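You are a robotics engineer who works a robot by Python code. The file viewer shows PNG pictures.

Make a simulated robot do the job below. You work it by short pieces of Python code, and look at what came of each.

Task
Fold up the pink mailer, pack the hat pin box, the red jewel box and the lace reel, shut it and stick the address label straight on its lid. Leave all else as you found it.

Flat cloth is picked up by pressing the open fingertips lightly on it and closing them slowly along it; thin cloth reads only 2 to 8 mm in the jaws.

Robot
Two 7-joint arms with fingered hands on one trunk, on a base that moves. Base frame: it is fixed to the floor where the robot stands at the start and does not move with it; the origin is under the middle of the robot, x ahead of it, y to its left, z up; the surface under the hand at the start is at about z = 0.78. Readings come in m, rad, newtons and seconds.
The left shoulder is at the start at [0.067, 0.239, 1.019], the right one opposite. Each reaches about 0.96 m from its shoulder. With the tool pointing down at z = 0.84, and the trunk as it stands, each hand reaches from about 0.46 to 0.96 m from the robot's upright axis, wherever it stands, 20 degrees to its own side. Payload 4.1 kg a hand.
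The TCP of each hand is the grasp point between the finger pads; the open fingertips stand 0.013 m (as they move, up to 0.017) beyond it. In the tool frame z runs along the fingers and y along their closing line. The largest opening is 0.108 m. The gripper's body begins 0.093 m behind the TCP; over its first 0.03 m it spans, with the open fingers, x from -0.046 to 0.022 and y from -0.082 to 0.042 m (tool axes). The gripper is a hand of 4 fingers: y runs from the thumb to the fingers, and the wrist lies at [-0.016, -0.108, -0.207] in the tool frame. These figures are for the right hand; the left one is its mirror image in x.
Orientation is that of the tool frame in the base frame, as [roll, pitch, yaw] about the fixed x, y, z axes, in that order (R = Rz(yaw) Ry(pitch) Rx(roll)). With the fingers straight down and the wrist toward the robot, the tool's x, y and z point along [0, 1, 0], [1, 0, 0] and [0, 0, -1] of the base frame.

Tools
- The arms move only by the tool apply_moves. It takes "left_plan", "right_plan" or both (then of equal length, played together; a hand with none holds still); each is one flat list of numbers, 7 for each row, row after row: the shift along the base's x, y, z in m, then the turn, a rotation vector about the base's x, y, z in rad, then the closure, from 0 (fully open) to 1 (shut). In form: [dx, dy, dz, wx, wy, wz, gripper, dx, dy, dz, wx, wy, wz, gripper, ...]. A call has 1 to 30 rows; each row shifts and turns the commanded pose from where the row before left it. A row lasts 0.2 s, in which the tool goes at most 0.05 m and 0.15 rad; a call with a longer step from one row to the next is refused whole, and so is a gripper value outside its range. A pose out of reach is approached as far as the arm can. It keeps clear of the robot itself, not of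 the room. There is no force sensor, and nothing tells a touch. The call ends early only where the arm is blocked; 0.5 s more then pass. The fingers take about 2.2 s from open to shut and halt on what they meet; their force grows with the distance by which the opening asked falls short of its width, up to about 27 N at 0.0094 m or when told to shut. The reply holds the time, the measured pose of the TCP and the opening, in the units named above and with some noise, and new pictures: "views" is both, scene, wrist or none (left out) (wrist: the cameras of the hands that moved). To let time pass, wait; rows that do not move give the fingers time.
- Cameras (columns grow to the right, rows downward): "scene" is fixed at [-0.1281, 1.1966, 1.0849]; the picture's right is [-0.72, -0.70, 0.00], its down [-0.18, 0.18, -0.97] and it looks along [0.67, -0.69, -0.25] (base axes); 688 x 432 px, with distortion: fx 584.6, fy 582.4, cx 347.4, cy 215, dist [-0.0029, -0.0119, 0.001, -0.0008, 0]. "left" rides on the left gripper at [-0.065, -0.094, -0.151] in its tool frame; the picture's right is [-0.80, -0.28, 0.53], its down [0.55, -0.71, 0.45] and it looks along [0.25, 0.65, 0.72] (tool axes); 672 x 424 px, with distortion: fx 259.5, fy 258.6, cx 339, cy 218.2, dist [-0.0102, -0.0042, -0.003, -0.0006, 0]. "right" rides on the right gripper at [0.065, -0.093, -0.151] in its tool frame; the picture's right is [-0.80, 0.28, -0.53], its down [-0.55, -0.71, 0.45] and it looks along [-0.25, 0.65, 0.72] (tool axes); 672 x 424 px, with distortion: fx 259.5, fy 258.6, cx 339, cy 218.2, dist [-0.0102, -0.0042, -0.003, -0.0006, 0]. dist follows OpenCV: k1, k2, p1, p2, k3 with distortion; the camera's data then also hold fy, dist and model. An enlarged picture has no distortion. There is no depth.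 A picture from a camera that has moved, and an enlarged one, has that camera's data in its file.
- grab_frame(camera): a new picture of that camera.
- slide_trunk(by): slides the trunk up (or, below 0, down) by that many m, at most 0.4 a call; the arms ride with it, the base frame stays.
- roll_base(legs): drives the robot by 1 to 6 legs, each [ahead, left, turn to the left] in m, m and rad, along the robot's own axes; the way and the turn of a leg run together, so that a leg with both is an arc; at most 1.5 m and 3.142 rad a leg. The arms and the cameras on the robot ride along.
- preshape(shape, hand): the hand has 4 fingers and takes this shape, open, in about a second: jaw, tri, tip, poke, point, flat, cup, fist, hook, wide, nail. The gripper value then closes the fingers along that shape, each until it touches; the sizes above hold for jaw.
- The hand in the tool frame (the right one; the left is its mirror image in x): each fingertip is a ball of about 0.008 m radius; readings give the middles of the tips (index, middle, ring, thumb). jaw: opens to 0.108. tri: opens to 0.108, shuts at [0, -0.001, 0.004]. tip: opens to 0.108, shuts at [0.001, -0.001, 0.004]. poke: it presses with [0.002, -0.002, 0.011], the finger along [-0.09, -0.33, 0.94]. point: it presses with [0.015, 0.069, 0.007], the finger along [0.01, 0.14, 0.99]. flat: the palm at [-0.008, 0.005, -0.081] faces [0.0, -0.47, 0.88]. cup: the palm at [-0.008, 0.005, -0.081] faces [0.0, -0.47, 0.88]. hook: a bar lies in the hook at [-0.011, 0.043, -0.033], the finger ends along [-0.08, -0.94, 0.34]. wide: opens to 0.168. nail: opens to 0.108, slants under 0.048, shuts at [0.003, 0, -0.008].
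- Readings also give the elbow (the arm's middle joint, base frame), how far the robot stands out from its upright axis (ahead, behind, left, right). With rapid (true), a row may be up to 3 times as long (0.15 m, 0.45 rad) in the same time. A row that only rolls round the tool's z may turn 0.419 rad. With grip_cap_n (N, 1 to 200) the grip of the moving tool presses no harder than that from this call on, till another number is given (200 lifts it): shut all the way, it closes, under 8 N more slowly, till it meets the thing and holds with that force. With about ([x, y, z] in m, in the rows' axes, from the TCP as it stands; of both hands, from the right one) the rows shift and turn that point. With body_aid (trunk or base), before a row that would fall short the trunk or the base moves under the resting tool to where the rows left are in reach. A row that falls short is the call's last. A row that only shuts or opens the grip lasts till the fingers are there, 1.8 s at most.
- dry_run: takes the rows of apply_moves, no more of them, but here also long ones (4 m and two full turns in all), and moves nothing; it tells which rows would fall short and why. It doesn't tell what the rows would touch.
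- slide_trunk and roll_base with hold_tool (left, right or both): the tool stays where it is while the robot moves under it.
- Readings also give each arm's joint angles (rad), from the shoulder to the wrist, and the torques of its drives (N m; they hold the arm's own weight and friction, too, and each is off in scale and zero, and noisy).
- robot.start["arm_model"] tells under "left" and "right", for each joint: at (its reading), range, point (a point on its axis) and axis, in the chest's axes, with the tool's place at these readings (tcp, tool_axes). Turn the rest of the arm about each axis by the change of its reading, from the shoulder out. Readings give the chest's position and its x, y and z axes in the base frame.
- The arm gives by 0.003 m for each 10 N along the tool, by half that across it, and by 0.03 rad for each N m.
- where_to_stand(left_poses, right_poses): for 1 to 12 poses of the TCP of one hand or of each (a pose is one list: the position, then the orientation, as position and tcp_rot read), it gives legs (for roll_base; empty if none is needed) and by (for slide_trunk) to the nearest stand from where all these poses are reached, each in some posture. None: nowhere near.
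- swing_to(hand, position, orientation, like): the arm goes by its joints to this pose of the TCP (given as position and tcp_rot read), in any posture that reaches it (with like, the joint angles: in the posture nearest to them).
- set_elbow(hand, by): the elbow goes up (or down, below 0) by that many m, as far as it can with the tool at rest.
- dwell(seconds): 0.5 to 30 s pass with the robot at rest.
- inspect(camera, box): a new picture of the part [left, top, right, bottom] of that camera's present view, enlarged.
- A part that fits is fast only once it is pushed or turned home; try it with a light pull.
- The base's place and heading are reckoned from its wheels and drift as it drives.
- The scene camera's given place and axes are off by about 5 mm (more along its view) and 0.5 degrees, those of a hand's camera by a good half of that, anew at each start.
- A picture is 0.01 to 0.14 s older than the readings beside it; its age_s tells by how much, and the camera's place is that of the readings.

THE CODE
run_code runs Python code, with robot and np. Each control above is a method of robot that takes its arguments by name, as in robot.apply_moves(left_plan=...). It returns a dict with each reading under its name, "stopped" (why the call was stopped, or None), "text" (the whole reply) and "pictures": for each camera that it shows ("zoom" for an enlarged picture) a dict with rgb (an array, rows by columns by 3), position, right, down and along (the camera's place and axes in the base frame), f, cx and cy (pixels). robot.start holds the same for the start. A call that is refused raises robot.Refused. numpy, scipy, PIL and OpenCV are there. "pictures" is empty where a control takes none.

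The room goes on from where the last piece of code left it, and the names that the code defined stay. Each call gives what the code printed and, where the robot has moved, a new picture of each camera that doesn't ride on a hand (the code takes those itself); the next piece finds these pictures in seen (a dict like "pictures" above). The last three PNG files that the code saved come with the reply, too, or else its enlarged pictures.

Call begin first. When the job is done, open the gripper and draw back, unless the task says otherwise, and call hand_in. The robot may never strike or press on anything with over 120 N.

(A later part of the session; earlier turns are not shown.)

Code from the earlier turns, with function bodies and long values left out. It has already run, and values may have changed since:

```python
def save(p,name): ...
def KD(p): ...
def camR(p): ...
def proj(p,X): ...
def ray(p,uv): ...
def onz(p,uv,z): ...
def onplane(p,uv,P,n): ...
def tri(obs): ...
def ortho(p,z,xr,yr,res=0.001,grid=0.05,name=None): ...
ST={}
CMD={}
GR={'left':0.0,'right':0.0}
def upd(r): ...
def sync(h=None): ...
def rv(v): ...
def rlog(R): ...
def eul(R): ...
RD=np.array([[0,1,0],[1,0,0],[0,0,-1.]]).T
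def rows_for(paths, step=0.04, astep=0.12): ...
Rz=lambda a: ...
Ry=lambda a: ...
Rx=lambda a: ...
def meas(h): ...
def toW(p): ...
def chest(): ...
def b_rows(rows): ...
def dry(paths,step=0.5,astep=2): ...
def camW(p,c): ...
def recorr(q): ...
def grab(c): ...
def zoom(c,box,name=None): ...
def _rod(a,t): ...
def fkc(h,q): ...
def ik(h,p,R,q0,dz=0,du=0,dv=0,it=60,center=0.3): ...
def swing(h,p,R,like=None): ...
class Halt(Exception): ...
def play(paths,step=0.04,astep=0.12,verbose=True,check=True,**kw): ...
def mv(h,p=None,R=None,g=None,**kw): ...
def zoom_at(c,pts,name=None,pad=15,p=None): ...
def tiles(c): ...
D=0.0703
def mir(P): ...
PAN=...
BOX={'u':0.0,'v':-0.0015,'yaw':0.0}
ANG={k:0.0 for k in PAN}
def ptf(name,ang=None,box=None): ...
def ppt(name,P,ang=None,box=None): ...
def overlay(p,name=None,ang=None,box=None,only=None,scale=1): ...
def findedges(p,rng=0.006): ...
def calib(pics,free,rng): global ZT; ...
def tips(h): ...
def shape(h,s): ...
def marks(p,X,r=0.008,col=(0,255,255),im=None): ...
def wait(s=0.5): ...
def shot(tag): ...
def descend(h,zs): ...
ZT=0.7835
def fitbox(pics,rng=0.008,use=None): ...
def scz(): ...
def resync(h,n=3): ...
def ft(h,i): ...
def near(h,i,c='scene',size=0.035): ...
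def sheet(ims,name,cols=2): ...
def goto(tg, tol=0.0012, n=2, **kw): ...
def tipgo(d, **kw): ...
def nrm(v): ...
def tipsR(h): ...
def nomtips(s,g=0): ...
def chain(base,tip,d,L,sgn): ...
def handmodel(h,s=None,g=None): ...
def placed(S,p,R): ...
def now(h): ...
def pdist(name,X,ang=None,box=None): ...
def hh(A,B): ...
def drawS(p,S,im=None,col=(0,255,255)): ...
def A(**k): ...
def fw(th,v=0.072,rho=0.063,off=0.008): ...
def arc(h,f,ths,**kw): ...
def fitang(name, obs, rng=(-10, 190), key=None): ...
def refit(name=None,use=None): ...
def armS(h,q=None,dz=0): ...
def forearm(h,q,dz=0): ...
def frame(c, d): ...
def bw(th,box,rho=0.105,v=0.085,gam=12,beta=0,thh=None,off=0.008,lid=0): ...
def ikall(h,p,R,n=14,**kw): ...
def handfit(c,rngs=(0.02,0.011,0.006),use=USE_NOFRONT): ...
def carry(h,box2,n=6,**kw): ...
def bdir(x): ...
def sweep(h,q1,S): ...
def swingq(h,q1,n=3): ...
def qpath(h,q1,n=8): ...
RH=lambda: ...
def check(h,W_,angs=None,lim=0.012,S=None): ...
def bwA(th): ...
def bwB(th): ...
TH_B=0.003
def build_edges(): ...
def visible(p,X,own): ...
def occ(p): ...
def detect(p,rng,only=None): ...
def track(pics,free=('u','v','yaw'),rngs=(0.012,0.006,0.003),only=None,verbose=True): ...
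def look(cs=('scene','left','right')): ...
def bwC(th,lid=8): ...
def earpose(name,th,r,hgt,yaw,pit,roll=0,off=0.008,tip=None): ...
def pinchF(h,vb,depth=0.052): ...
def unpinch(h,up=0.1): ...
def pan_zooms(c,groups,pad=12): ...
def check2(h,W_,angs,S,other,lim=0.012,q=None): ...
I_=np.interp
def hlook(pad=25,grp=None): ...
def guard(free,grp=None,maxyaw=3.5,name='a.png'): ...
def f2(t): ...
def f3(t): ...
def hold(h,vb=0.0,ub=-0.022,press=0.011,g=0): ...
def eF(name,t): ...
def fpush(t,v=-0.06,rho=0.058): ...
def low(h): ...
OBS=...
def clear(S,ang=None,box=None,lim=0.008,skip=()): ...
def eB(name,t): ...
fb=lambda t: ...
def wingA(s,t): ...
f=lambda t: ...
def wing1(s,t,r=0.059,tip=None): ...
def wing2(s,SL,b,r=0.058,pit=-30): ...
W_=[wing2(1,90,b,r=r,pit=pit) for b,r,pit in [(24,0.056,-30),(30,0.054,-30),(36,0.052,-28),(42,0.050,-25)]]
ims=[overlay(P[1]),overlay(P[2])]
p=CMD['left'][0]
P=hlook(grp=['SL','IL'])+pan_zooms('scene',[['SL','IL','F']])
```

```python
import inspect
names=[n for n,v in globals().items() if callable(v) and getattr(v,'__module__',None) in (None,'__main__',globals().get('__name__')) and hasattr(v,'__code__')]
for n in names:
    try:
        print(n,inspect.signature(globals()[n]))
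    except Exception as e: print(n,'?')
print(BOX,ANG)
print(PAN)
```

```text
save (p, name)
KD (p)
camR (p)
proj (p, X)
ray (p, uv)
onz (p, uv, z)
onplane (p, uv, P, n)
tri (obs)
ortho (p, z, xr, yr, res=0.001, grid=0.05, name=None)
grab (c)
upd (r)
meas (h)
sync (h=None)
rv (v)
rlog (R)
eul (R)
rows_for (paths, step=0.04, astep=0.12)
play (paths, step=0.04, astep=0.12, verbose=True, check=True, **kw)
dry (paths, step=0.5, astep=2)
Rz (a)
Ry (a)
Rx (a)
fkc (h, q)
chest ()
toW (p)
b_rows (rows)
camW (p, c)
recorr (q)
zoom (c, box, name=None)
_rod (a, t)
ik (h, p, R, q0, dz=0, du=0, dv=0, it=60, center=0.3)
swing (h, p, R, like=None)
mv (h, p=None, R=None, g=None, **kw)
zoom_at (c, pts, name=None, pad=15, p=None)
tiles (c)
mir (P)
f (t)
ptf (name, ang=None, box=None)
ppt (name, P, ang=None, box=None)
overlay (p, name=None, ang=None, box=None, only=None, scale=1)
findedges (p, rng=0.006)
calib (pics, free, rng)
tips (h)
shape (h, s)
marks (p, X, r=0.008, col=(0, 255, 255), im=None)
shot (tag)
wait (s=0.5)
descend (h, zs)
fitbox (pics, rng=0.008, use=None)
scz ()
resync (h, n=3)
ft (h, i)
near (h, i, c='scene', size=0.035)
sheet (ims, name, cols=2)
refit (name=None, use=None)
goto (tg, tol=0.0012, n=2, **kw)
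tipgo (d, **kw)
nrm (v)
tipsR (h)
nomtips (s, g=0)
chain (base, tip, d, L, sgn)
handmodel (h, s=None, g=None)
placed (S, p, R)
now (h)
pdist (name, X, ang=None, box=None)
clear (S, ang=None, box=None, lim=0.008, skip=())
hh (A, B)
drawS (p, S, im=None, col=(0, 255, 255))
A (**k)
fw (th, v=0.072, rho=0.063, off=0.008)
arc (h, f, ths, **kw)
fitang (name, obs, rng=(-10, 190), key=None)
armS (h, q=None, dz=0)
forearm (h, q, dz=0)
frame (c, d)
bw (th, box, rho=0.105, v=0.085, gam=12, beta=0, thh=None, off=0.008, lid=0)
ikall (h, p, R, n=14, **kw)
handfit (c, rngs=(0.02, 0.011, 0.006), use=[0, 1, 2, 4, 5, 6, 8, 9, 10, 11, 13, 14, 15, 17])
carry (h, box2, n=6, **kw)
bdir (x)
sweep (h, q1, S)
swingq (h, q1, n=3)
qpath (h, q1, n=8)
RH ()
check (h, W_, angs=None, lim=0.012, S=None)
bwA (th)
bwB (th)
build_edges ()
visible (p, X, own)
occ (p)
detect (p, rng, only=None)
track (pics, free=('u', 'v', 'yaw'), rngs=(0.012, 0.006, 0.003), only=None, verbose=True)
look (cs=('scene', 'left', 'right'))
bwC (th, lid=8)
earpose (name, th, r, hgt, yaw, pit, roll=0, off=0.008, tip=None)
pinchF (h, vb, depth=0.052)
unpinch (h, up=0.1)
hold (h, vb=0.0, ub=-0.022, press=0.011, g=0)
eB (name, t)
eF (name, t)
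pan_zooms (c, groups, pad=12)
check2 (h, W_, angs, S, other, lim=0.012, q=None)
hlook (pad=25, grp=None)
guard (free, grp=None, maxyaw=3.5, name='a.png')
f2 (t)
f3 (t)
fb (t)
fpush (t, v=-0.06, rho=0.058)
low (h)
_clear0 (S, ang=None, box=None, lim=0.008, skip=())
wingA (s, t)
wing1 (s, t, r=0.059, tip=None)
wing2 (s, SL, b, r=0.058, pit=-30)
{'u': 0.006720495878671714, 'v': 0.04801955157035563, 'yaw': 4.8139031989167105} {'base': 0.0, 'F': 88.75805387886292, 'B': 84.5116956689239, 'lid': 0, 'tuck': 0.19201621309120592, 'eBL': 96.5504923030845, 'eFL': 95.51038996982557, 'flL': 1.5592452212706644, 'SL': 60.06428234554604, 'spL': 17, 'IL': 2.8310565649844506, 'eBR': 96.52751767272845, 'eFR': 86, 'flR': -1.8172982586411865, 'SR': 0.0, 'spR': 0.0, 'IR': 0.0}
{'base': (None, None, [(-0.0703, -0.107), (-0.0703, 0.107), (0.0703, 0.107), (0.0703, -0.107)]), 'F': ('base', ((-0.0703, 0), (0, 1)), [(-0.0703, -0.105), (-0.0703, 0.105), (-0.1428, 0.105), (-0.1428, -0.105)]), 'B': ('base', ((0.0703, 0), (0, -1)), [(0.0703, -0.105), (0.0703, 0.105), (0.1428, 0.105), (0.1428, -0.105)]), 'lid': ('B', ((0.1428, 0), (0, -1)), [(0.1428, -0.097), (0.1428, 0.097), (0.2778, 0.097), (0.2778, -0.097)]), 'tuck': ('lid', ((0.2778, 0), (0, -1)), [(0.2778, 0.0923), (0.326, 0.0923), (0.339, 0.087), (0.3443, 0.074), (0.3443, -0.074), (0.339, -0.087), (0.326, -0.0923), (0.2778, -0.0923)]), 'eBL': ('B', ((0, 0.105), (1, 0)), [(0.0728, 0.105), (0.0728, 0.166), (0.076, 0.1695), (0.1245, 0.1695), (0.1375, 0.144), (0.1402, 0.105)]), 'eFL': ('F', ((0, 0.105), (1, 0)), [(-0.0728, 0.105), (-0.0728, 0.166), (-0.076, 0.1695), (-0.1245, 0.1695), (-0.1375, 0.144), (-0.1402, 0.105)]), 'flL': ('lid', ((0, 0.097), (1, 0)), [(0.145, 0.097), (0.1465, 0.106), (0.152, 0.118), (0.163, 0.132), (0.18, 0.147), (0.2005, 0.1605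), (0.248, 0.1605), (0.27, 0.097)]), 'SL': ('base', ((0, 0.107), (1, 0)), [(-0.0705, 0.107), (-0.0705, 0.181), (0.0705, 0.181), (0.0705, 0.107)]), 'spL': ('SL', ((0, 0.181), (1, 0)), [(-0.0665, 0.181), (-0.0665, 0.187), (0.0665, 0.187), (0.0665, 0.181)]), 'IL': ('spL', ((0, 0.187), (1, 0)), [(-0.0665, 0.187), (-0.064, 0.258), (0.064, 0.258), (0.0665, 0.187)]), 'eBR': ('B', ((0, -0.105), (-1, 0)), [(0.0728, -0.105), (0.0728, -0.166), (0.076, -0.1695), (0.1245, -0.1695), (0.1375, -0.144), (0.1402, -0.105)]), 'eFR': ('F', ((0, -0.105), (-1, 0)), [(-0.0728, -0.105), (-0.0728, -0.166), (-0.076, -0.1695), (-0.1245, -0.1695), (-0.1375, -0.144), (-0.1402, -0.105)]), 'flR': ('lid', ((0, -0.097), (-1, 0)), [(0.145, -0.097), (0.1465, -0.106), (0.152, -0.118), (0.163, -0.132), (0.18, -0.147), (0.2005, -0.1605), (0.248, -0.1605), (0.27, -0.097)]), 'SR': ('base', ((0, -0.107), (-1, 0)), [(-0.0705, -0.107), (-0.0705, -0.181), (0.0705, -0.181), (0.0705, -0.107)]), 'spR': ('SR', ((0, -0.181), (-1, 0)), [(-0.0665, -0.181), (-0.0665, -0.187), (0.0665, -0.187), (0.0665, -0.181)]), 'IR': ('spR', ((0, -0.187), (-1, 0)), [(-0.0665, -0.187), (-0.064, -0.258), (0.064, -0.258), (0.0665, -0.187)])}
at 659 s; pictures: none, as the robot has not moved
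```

```python
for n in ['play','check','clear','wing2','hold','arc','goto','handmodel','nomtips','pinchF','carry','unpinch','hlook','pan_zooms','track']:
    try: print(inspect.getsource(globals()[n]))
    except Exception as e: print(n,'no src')
ANG.update(SL=53,spL=17,IL=17)
P=look()
print(P.keys())
for c in P: overlay(P[c],name=f'{c}.png')
print(meas('left'),meas('right'),GR)
```

```text
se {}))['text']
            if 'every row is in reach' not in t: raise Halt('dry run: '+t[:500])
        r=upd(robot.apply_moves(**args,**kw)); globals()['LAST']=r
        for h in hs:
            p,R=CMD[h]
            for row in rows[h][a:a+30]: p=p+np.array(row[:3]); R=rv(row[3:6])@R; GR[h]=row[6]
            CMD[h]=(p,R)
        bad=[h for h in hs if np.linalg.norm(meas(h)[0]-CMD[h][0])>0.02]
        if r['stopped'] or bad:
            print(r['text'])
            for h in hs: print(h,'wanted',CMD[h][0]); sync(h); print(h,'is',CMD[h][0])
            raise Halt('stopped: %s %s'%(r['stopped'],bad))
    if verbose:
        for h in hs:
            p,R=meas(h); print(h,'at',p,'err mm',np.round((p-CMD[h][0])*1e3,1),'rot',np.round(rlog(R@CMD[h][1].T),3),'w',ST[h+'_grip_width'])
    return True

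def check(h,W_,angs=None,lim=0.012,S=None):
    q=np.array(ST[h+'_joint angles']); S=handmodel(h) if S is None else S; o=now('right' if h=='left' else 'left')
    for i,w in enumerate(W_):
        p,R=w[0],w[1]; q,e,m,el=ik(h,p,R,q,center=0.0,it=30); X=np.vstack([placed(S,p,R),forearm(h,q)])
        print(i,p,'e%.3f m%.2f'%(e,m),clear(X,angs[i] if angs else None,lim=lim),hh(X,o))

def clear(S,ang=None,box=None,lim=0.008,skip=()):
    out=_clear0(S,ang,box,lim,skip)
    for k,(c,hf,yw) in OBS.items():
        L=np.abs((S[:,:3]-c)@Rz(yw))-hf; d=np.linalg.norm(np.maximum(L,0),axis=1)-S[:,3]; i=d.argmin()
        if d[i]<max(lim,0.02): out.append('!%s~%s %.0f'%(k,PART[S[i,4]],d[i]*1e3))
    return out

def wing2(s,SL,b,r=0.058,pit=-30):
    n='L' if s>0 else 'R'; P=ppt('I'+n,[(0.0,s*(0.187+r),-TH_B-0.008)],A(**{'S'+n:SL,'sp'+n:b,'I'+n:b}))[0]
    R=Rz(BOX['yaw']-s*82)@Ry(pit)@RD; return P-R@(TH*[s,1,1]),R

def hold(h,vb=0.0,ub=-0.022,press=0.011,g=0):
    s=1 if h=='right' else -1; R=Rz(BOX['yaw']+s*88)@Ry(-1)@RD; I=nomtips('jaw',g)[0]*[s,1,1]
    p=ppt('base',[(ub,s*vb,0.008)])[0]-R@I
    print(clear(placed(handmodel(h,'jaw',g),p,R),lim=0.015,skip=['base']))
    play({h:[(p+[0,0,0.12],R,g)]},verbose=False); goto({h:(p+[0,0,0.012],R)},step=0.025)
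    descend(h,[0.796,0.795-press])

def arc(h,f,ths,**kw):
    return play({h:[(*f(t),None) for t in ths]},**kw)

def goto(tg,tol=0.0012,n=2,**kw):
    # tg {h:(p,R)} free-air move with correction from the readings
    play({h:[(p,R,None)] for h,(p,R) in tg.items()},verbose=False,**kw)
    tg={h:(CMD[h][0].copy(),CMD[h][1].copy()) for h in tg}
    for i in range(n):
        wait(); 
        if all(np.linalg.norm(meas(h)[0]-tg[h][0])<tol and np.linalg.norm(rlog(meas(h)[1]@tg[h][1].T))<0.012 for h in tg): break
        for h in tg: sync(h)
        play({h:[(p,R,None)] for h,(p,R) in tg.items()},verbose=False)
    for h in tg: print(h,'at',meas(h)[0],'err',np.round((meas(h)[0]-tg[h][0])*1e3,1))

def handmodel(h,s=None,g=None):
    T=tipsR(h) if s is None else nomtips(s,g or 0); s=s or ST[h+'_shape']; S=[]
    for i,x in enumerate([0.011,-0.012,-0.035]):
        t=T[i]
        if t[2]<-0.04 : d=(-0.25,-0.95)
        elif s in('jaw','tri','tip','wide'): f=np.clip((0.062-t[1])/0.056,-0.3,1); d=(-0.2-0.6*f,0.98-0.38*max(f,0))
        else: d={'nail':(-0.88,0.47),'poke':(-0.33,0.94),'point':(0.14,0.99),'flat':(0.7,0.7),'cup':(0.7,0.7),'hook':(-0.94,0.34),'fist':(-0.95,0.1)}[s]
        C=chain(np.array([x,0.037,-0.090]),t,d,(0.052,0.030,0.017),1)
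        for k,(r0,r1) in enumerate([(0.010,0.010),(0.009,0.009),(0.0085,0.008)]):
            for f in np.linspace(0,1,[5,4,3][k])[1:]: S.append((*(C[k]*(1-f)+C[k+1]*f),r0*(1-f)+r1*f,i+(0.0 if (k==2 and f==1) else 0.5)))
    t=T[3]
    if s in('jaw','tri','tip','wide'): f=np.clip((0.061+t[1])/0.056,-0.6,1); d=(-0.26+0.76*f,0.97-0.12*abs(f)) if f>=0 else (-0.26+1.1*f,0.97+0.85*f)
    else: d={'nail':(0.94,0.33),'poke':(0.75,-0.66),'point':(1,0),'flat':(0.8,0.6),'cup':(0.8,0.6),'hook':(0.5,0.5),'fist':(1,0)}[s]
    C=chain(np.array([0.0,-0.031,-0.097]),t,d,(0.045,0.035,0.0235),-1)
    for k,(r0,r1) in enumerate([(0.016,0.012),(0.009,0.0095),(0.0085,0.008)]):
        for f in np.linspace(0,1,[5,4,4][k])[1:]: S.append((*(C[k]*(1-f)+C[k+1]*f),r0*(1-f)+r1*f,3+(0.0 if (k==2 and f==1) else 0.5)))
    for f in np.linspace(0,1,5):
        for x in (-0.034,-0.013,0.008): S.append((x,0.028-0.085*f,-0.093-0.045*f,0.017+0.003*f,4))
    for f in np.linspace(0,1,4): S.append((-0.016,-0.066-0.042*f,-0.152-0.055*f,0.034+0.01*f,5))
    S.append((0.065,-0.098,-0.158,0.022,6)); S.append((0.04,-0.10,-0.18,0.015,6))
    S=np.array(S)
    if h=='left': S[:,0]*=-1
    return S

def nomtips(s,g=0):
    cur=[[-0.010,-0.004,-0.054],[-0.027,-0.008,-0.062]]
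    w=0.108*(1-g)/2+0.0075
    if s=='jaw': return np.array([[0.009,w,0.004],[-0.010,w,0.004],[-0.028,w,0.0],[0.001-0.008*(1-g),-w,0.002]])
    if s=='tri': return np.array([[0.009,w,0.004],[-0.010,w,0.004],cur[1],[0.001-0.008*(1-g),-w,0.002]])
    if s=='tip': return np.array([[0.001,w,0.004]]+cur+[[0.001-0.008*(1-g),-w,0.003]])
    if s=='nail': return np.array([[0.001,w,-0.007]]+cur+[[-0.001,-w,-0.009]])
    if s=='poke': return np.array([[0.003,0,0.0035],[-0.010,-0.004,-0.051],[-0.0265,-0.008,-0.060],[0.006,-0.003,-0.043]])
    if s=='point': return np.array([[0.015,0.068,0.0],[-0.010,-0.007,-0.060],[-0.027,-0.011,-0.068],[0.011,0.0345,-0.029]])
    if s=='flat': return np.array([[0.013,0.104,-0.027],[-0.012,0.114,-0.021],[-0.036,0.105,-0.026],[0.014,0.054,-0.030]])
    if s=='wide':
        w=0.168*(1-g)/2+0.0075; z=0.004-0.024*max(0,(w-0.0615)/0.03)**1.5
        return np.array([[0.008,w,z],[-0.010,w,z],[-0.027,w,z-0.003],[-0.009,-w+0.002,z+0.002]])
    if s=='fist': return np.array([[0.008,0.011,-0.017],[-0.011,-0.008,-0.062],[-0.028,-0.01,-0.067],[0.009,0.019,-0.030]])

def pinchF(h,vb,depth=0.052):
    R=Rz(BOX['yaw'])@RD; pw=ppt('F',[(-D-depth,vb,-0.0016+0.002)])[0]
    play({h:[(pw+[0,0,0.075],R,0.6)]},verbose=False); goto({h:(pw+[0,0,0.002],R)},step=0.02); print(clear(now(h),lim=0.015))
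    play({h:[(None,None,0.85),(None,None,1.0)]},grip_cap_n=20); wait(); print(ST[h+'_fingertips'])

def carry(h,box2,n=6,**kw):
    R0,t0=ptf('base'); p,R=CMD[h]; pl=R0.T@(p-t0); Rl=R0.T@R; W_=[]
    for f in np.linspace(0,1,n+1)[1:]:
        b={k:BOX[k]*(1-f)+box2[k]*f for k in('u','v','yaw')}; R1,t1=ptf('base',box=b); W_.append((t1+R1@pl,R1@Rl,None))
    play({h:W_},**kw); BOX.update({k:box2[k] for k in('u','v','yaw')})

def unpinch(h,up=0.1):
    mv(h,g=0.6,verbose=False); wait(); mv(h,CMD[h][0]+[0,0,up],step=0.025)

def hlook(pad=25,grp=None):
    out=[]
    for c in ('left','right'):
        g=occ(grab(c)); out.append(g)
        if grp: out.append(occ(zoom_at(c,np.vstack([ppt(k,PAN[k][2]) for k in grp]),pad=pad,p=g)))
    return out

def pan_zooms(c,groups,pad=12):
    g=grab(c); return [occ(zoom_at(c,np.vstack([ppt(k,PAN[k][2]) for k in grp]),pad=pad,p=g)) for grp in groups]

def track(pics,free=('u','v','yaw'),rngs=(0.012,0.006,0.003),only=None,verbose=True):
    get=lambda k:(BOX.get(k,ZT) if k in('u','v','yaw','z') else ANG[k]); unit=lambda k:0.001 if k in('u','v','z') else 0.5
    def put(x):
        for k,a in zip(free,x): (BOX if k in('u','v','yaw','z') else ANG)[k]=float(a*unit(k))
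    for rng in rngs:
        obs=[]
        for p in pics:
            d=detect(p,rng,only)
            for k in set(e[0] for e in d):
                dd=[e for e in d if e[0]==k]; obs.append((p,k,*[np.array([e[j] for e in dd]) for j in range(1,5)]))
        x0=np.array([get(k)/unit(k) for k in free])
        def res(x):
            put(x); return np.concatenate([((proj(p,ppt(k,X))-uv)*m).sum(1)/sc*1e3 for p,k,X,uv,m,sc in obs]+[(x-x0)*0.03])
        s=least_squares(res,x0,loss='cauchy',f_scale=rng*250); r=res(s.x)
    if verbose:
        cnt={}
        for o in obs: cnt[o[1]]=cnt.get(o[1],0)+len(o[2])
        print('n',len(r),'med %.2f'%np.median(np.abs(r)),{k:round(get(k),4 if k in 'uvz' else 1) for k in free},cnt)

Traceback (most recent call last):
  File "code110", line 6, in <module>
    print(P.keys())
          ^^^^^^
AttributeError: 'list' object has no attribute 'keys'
at 659 s; pictures: 1121_zoom.png
```

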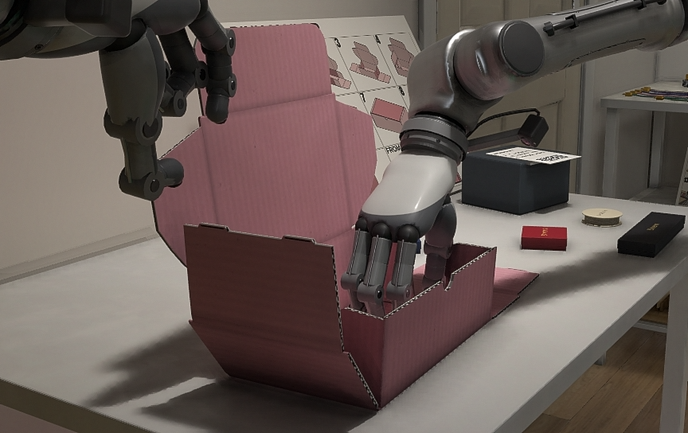

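```python
print(len(P),[type(p) for p in P])
for i,p in enumerate(P[:3]): overlay(p,name=f'o{i}.png')
print(meas('left'),meas('right'),GR,OBS,TH_B,D,ZT)
```

```text
3 [<class 'dict'>, <class 'dict'>, <class 'dict'>]
(array([-0.0091,  0.2551,  0.9866]), array([[ 0.9757,  0.1894,  0.1106],
       [ 0.2193, -0.8425, -0.492 ],
       [-0.    ,  0.5043, -0.8635]])) (array([-0.0065, -0.002 ,  0.7943]), array([[-0.9994, -0.0357,  0.0047],
       [-0.0357,  0.9993,  0.0078],
       [-0.005 ,  0.0076, -1.    ]])) {'left': 0.58, 'right': 0.52} {'blue': ((0.156, -0.23, 0.791), (0.029, 0.029, 0.012), 40), 'red': ((0.011, -0.34, 0.791), (0.029, 0.029, 0.012), 21), 'reel': ((-0.01, -0.48, 0.79), (0.028, 0.028, 0.011), 0), 'pin': ((-0.095, -0.425, 0.791), (0.025, 0.08, 0.012), 3), 'disp': ((0.14, -0.515, 0.82), (0.075, 0.065, 0.042), -12), 'card': ((0.345, -0.41, 0.92), (0.1, 0.22, 0.14), 0)} 0.003 0.0703 0.7835
at 659 s; pictures: o0.png, o1.png, o2.png
```

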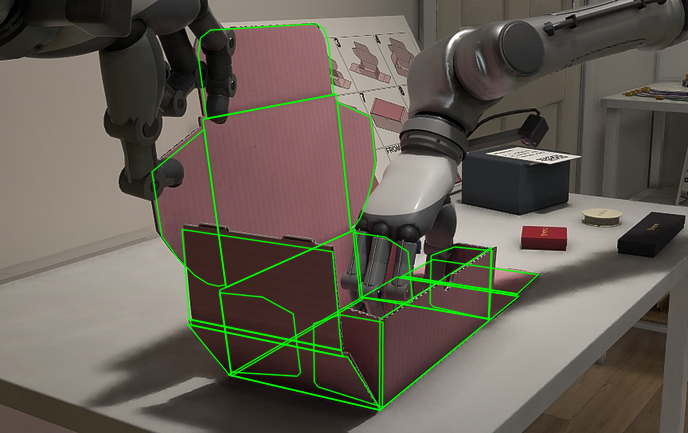

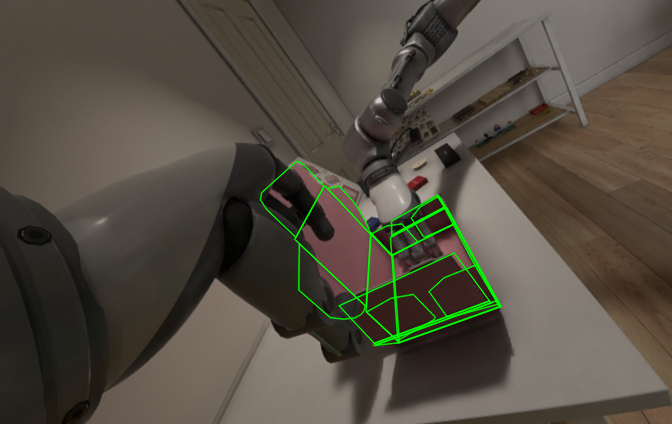

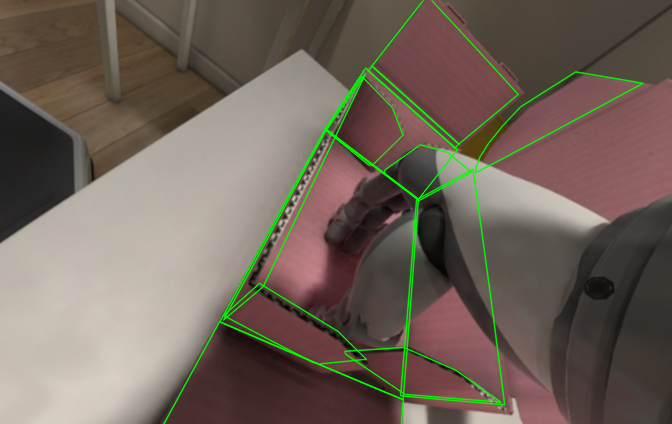

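```python
def rollang(s,t):
    # t = psi (total angle)
    n='L' if s>0 else 'R'; SL=I_(t,[87,124],[53,90]); b=(t-SL)/2
    return {'S'+n:SL,'sp'+n:b,'I'+n:b}
def rollpose(s,t,r=0.046,off=0.0,th=0.1172,ub=0.0):
    n='L' if s>0 else 'R'; a=A(**rollang(s,t))
    F=ppt('I'+n,[(ub,s*(0.187+r),-TH_B-0.008-off)],a)[0]
    pit=I_(t,[87,124,150,180,225,250,270],[-40,-38,-35,-28,-6,0,0])
    R0,t0=ptf('base'); Fl=R0.T@(F-t0)
    d=(th-s*Fl[1])/np.cos(np.radians(pit))
    if t<180:
        d180=0.068; d=max(d,d180) if t>150 else d180
    g=float(np.clip(1-(d-0.015)/0.108,0,1))
    R=Rz(BOX['yaw']-s*90)@Ry(pit)@RD; T=nomtips('jaw',g)*[-s,1,1]
    return F-R@T[1],R,g
def check3(h,Ws,angs,shp='jaw',lim=0.012):
    q=np.array(ST[h+'_joint angles']); o=now('right' if h=='left' else 'left'); R0,t0=ptf('base')
    for i,(p,R,g) in enumerate(Ws):
        q,e,m,el=ik(h,p,R,q,center=0.0,it=30); X=np.vstack([placed(handmodel(h,shp,g),p,R),forearm(h,q)])
        T=nomtips(shp,g)*[-1 if h=='left' else 1,1,1]; Tb=((p+T@R.T)-t0)@R0
        print(i,'g%.2f'%g,'f',Tb[1],'t',Tb[3],'e%.3f m%.2f el%.2f'%(e,m,el[2]),clear(X,angs[i] if angs else None,lim=lim),hh(X,o))
ts=[87,100,112,124,137,150,165,180,195,210,225,240,255,270]
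check3('left',[rollpose(1,t) for t in ts],[A(**rollang(1,t)) for t in ts],lim=0.008)
print(ST['left_joint angles'])
```

```text
0 g0.51 f [0.     0.1655 0.1087] t [-0.0071  0.2189  0.0665] e0.000 m0.93 el1.09 ['IL~index tip -0', 'IL~index 0', 'IL~middle tip -0', 'IL~middle 0', 'IL~ring tip 2', 'IL~ring 3'] middle tip~ring 152
1 g0.51 f [0.     0.1392 0.119 ] t [-0.0071  0.1931  0.0775] e0.000 m1.00 el1.09 ['IL~index tip -0', 'IL~index 2', 'IL~middle tip -0', 'IL~middle 2', 'IL~ring tip 3', 'IL~ring 5'] middle tip~ring 132
2 g0.51 f [-0.      0.1134  0.1231] t [-0.0071  0.1678  0.0822] e0.000 m1.07 el1.09 ['IL~index tip -0', 'IL~index 4', 'IL~middle tip -0', 'IL~middle 4', 'IL~ring tip 3', 'IL~ring 7'] index tip~index 110
3 g0.51 f [0.     0.0874 0.1217] t [-0.0071  0.1422  0.0814] e0.000 m1.06 el1.09 ['IL~index tip -0', 'IL~index 5', 'IL~middle tip -0', 'IL~middle 5', 'IL~ring tip 4'] index tip~index 84
4 g0.51 f [-0.      0.0774  0.1163] t [-0.0071  0.1333  0.0775] e0.000 m1.05 el1.09 ['IL~index tip -0', 'IL~index 6', 'IL~middle tip -0', 'IL~middle 6', 'IL~ring tip 4'] index tip~index 73
5 g0.51 f [0.     0.0689 0.1089] t [-0.0071  0.1258  0.0716] e0.000 m1.05 el1.09 ['IL~index tip -0', 'IL~index 7', 'IL~middle tip -0', 'IL~middle 7', 'IL~ring tip 4'] index tip~index 63
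6 g0.51 f [0.     0.0614 0.0983] t [-0.0071  0.1204  0.0645] e0.000 m1.01 el1.10 ['SL~thumb tip 4', 'spL~thumb tip 6', 'IL~index tip -0', 'IL~index 8', 'IL~middle tip -0', 'IL~middle 8', 'IL~ring tip 4'] middle tip~ring 53
7 g0.51 f [-0.      0.0568  0.0862] t [-0.007   0.1181  0.0559] e0.000 m0.97 el1.11 ['SL~thumb tip 1', 'SL~thumb 6', 'IL~index tip -0', 'IL~middle tip -0', 'IL~ring tip 3'] middle tip~ring 44
8 g0.53 f [0.     0.0553 0.0734] t [-0.0072  0.1179  0.052 ] e0.000 m0.87 el1.13 ['SL~thumb tip 1', 'SL~thumb 5', 'IL~index tip -0', 'IL~middle tip -0', 'IL~ring tip 3'] middle tip~ring 38
9 g0.57 f [-0.      0.0572  0.0607] t [-0.0075  0.1177  0.0485] e0.000 m0.76 el1.15 ['SL~thumb tip 1', 'SL~thumb 4', 'IL~index tip -0', 'IL~index 8', 'IL~middle tip -0', 'IL~middle 8', 'IL~ring tip 3'] ring~ring 35
10 g0.63 f [0.     0.0622 0.049 ] t [-0.008   0.1174  0.0452] e0.000 m0.64 el1.18 ['SL~thumb tip 1', 'SL~thumb 3', 'spL~thumb 7', 'IL~index tip -0', 'IL~index 8', 'IL~middle tip -0', 'IL~middle 8', 'IL~ring tip 2'] ring~ring 31
11 g0.70 f [-0.     0.07   0.039] t [-0.0086  0.1173  0.039 ] e0.000 m0.59 el1.19 ['SL~thumb tip 1', 'SL~thumb 3', 'IL~index tip -0', 'IL~index 7', 'IL~middle tip -0', 'IL~middle 7', 'IL~ring tip 2'] ring~ring 30
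12 g0.79 f [0.     0.08   0.0313] t [-0.0094  0.1172  0.0333] e0.000 m0.55 el1.19 ['SL~thumb tip 0', 'SL~thumb 3', 'IL~index tip -0', 'IL~index 7', 'IL~middle tip -0', 'IL~middle 7', 'IL~ring tip 1', 'IL~ring 8'] ring~ring 33
13 g0.90 f [-0.      0.0915  0.0265] t [-0.0102  0.1172  0.0285] e0.000 m0.55 el1.19 ['eBL~middle tip 1', 'eBL~middle 6', 'eBL~ring tip -2', 'eBL~ring 4', 'eFL~index tip -1', 'eFL~index 5', 'eFL~middle tip 0', 'eFL~middle 5', 'SL~index tip 6', 'SL~middle tip 6', 'SL~ring tip 6', 'SL~thumb tip 0', 'SL~thumb 4', 'IL~index tip -0', 'IL~index 6', 'IL~middle tip -0', 'IL~middle 6', 'IL~ring tip -0', 'IL~ring 6', 'IL~thumb tip 7'] ring~ring 42
[1.194, 1.37, -1.503, 1.539, -0.089, 0.883, 1.372]
at 659 s; pictures: none, as the robot has not moved
```

```python
shape('left','jaw')
p,R,g=rollpose(1,87,off=0.014)
print(clear(placed(handmodel('left','jaw',g),p+[0,0.02,0.05],R),lim=0.02))
play({'left':[(None,None,g),(p+[0,0.02,0.05],R,g)]},grip_cap_n=27)
goto({'left':(p,R)},step=0.025)
print(tips('left'))
play({'left':[rollpose(1,t) for t in (87,100,112,124,137,150)]},step=0.012); wait()
ANG.update(rollang(1,150))
P=look()
sheet([overlay(p) for p in P]+[P[0]['rgb']],'a.png')
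```

```text
[]
left at [-0.0223  0.2748  0.9229] err mm [-1.6  0.3  0.2] rot [-0.005 -0.008  0.002] w 0.0523
left at [-0.0205  0.2555  0.8732] err [0.3 1.  0.5]
[[-0.0265  0.2265  0.8928]
 [-0.0083  0.2278  0.8914]
 [ 0.009   0.2314  0.8955]
 [-0.0191  0.2801  0.8491]]
left at [-0.0113  0.1472  0.8787] err mm [0.3 1.3 2.5] rot [ 0.     0.001 -0.003] w 0.0523
at 669 s; pictures: scene, a.png
```

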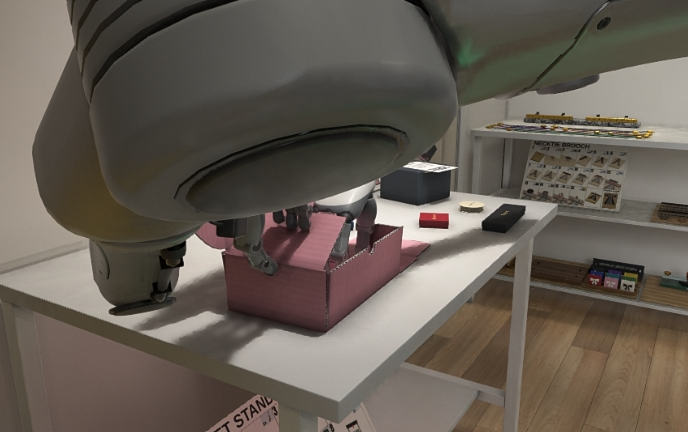

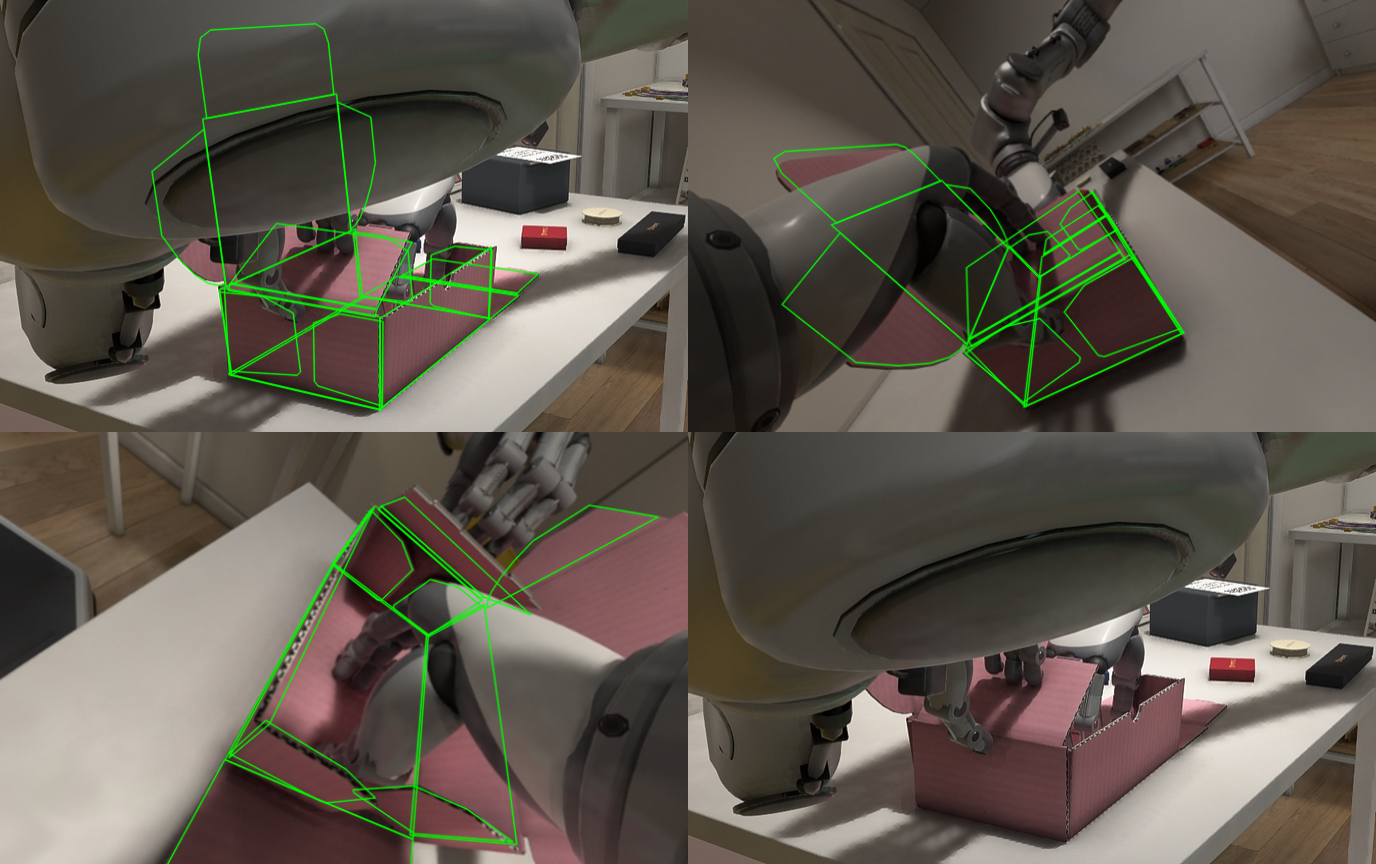

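```python
play({'left':[rollpose(1,t) for t in (165,180,195,210,225)]},step=0.01); wait()
ANG.update(rollang(1,225)); R0,t0=ptf('base'); print((tips('left')-t0)@R0)
P=look()
sheet([overlay(p) for p in P]+[P[2]['rgb']],'a.png')
```

```text
left at [-0.0101  0.1358  0.8352] err mm [ 0.7 -1.2  1.6] rot [-0.001  0.002  0.005] w 0.0438
[[-0.0177  0.0616  0.0506]
 [ 0.0003  0.0608  0.0505]
 [ 0.0182  0.0653  0.0547]
 [-0.007   0.1133  0.0463]]
at 672 s; pictures: scene, a.png
```

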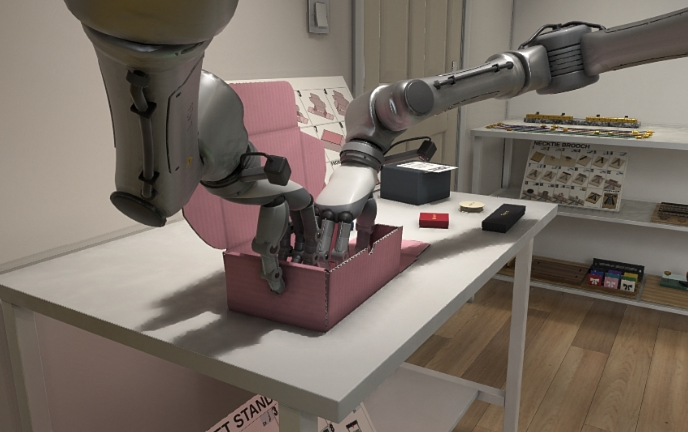

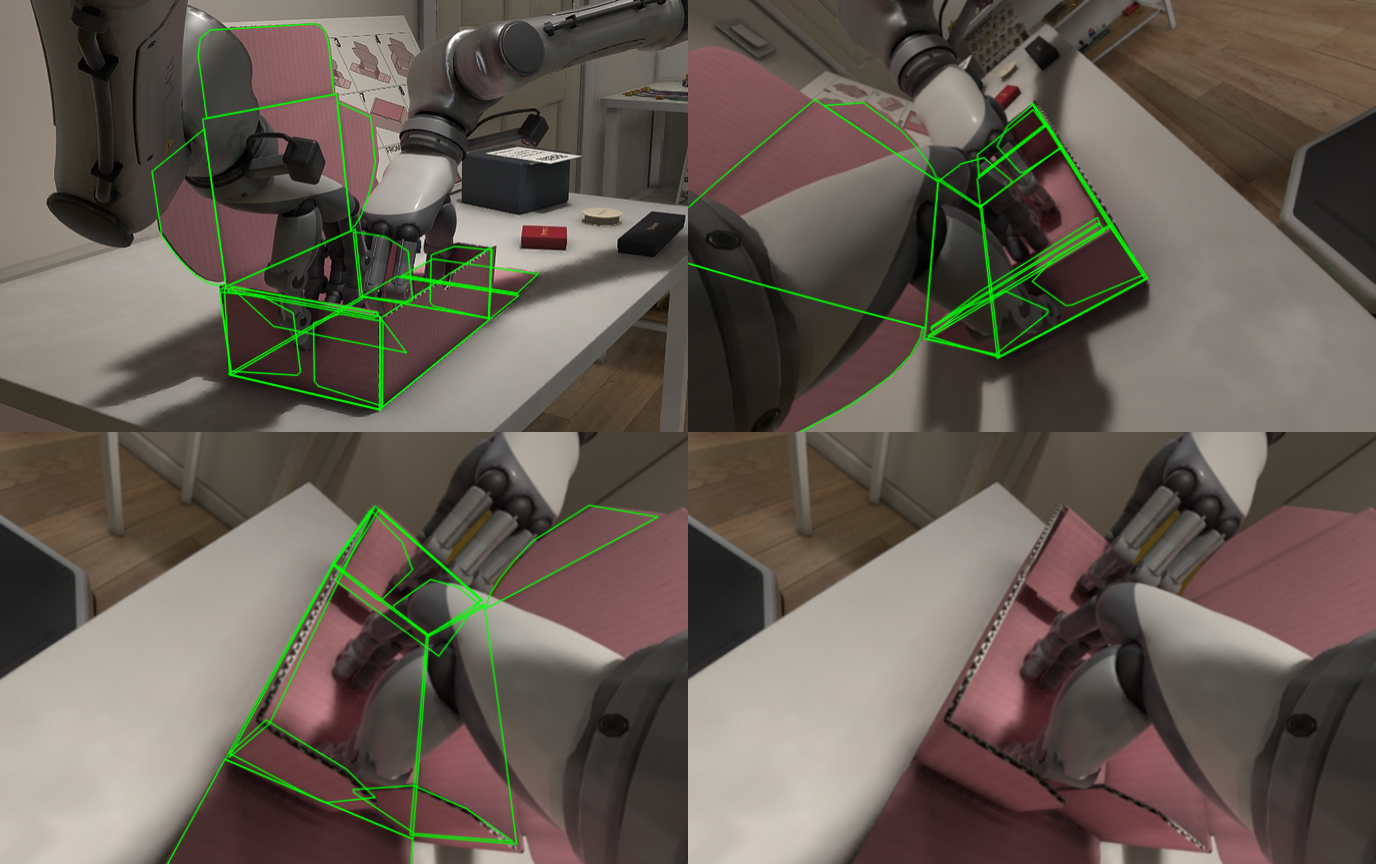

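```python
play({'left':[rollpose(1,t,th=0.119) for t in (240,255)]},step=0.008); wait()
print((tips('left')-t0)@R0)
ANG.update(rollang(1,255))
z1=zoom_at('right',ppt('IL',PAN['IL'][2]),pad=25)
play({'left':[rollpose(1,t,th=0.119) for t in (263,270)]},step=0.008); wait()
print((tips('left')-t0)@R0)
ANG.update(rollang(1,270))
z2=zoom_at('right',ppt('IL',PAN['IL'][2]),pad=25)
z3=zoom_at('scene',ppt('SL',PAN['SL'][2]),pad=25)
z4=zoom_at('left',ppt('SL',PAN['SL'][2]),pad=25)
sheet([z['rgb'] for z in (z1,z2,z3,z4)],'a.png')
```

```text
left at [-0.0112  0.1462  0.821 ] err mm [ 0.4 -0.2  2.2] rot [-0.001  0.006 -0.001] w 0.0298
[[-0.0184  0.0829  0.0336]
 [-0.001   0.0813  0.0334]
 [ 0.0166  0.0788  0.038 ]
 [-0.0105  0.1155  0.0356]]
left at [-0.0109  0.15    0.8192] err mm [ 1.1 -2.1  5.2] rot [-0.006  0.001  0.   ] w 0.0214
[[-0.0188  0.0875  0.0331]
 [ 0.0015  0.0856  0.0321]
 [ 0.0177  0.0862  0.0357]
 [-0.0097  0.1141  0.0341]]
at 676 s; pictures: scene, a.png
```

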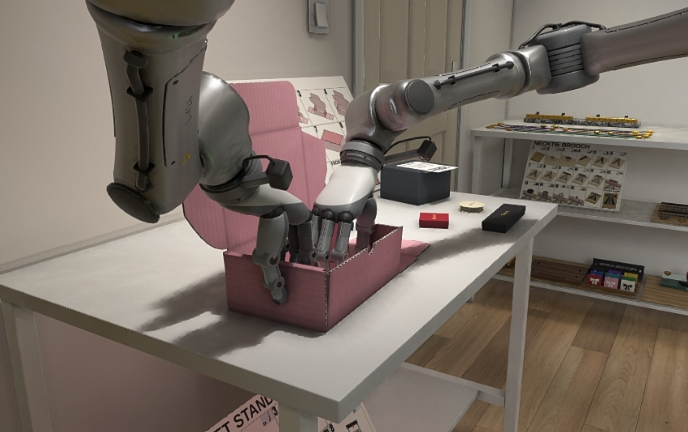

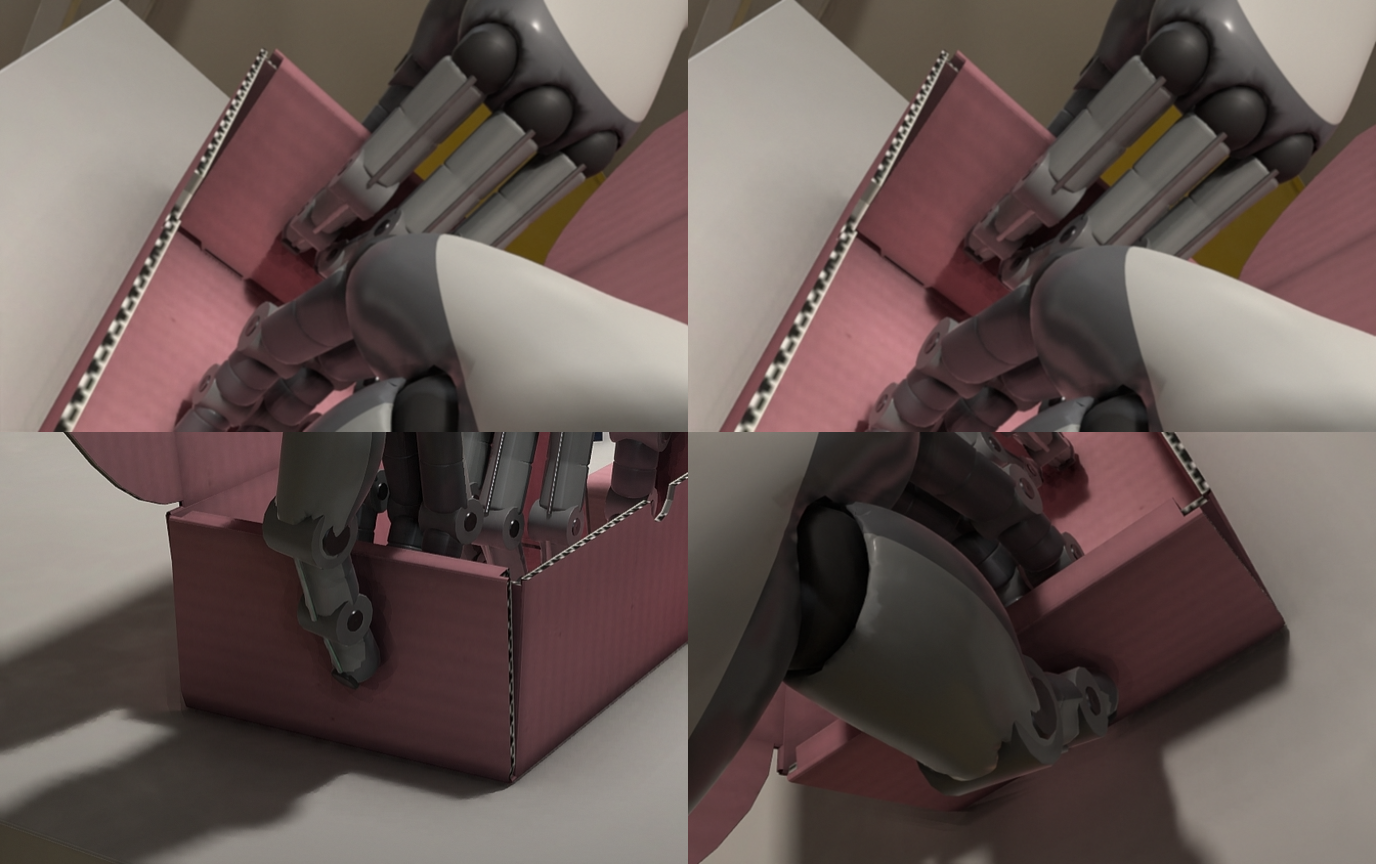

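```python
bot=ppt('base',[(-0.066,0.1,0),(-0.015,0.1,0),(-0.04,0.085,0),(-0.04,0.1,0.015)])
z1=zoom_at('right',bot,pad=10)
mv('left',g=1.0); wait(); print((tips('left')-t0)@R0)
z2=zoom_at('right',bot,pad=10)
z3=zoom_at('scene',ppt('base',[(-0.075,0.108,0.08),(-0.075,0.108,0.0),(-0.04,0.108,0.04)]),pad=10)
z4=zoom_at('scene',ppt('base',[(-0.075,0.108,0.0),(0.07,0.108,0.0)]),pad=10)
sheet([z['rgb'] for z in (z1,z2,z3,z4)],'a.png')
```

```text
left at [-0.0107  0.1524  0.8165] err mm [1.4 0.3 2.5] rot [-0.002  0.003  0.002] w 0.0177
[[-0.0161  0.0943  0.0323]
 [ 0.0022  0.0927  0.0316]
 [ 0.0185  0.0912  0.035 ]
 [-0.009   0.1127  0.0338]]
at 677 s; pictures: scene, a.png
```

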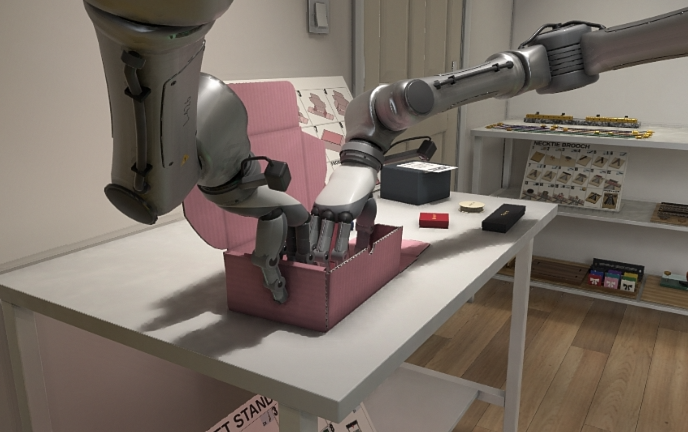

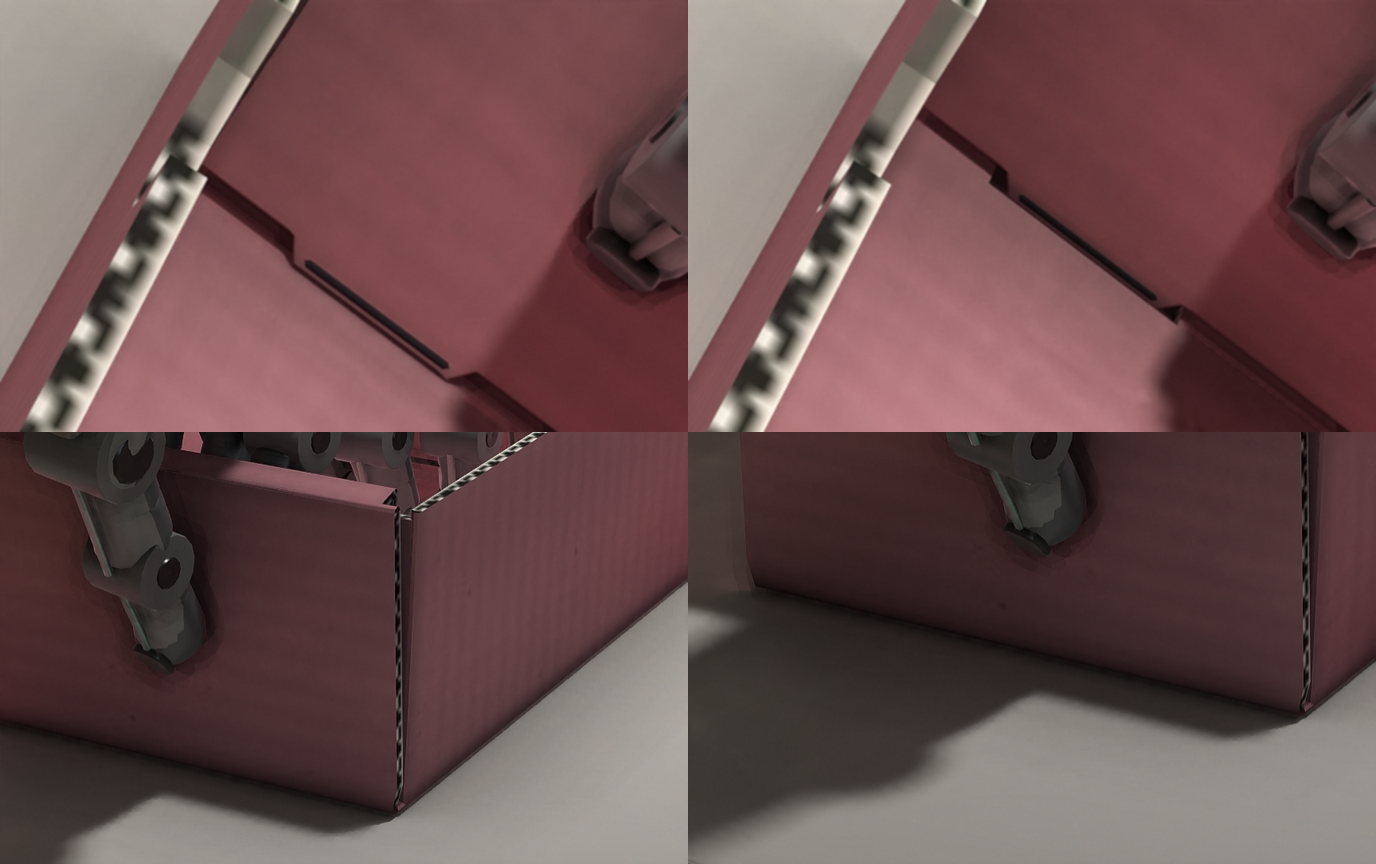

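```python
descend('left',[CMD['left'][0][2]-0.004]); wait()
z1=zoom_at('right',bot,pad=10)
descend('left',[CMD['left'][0][2]+0.006])
mv('left',g=0.7); wait(); print((tips('left')-t0)@R0)
z2=zoom_at('right',bot,pad=10)
z3=zoom_at('scene',ppt('SL',PAN['SL'][2]),pad=25)
z4=zoom_at('right',ppt('IL',PAN['IL'][2]),pad=25)
sheet([z['rgb'] for z in (z1,z2,z3,z4)],'a.png')
```

```text
0.8100 meas 0.8180 tips z [0.8153 0.8156 0.8187 0.8168] tq [16.49, 2.55, 4.77, -0.36, 0.16, -0.3, -0.36]
0.8160 meas 0.8186 tips z [0.8159 0.8166 0.8192 0.8174] tq [20.11, 4.24, 6.49, -0.23, 0.7, 0.05, -0.07]
left at [-0.0121  0.1532  0.8177] err mm [0.  1.2 1.7] rot [-0.002  0.004  0.002] w 0.033
[[-0.0176  0.0825  0.0307]
 [-0.0002  0.084   0.0303]
 [ 0.0183  0.0828  0.0344]
 [-0.0077  0.1317  0.0309]]
at 681 s; pictures: scene, a.png
```

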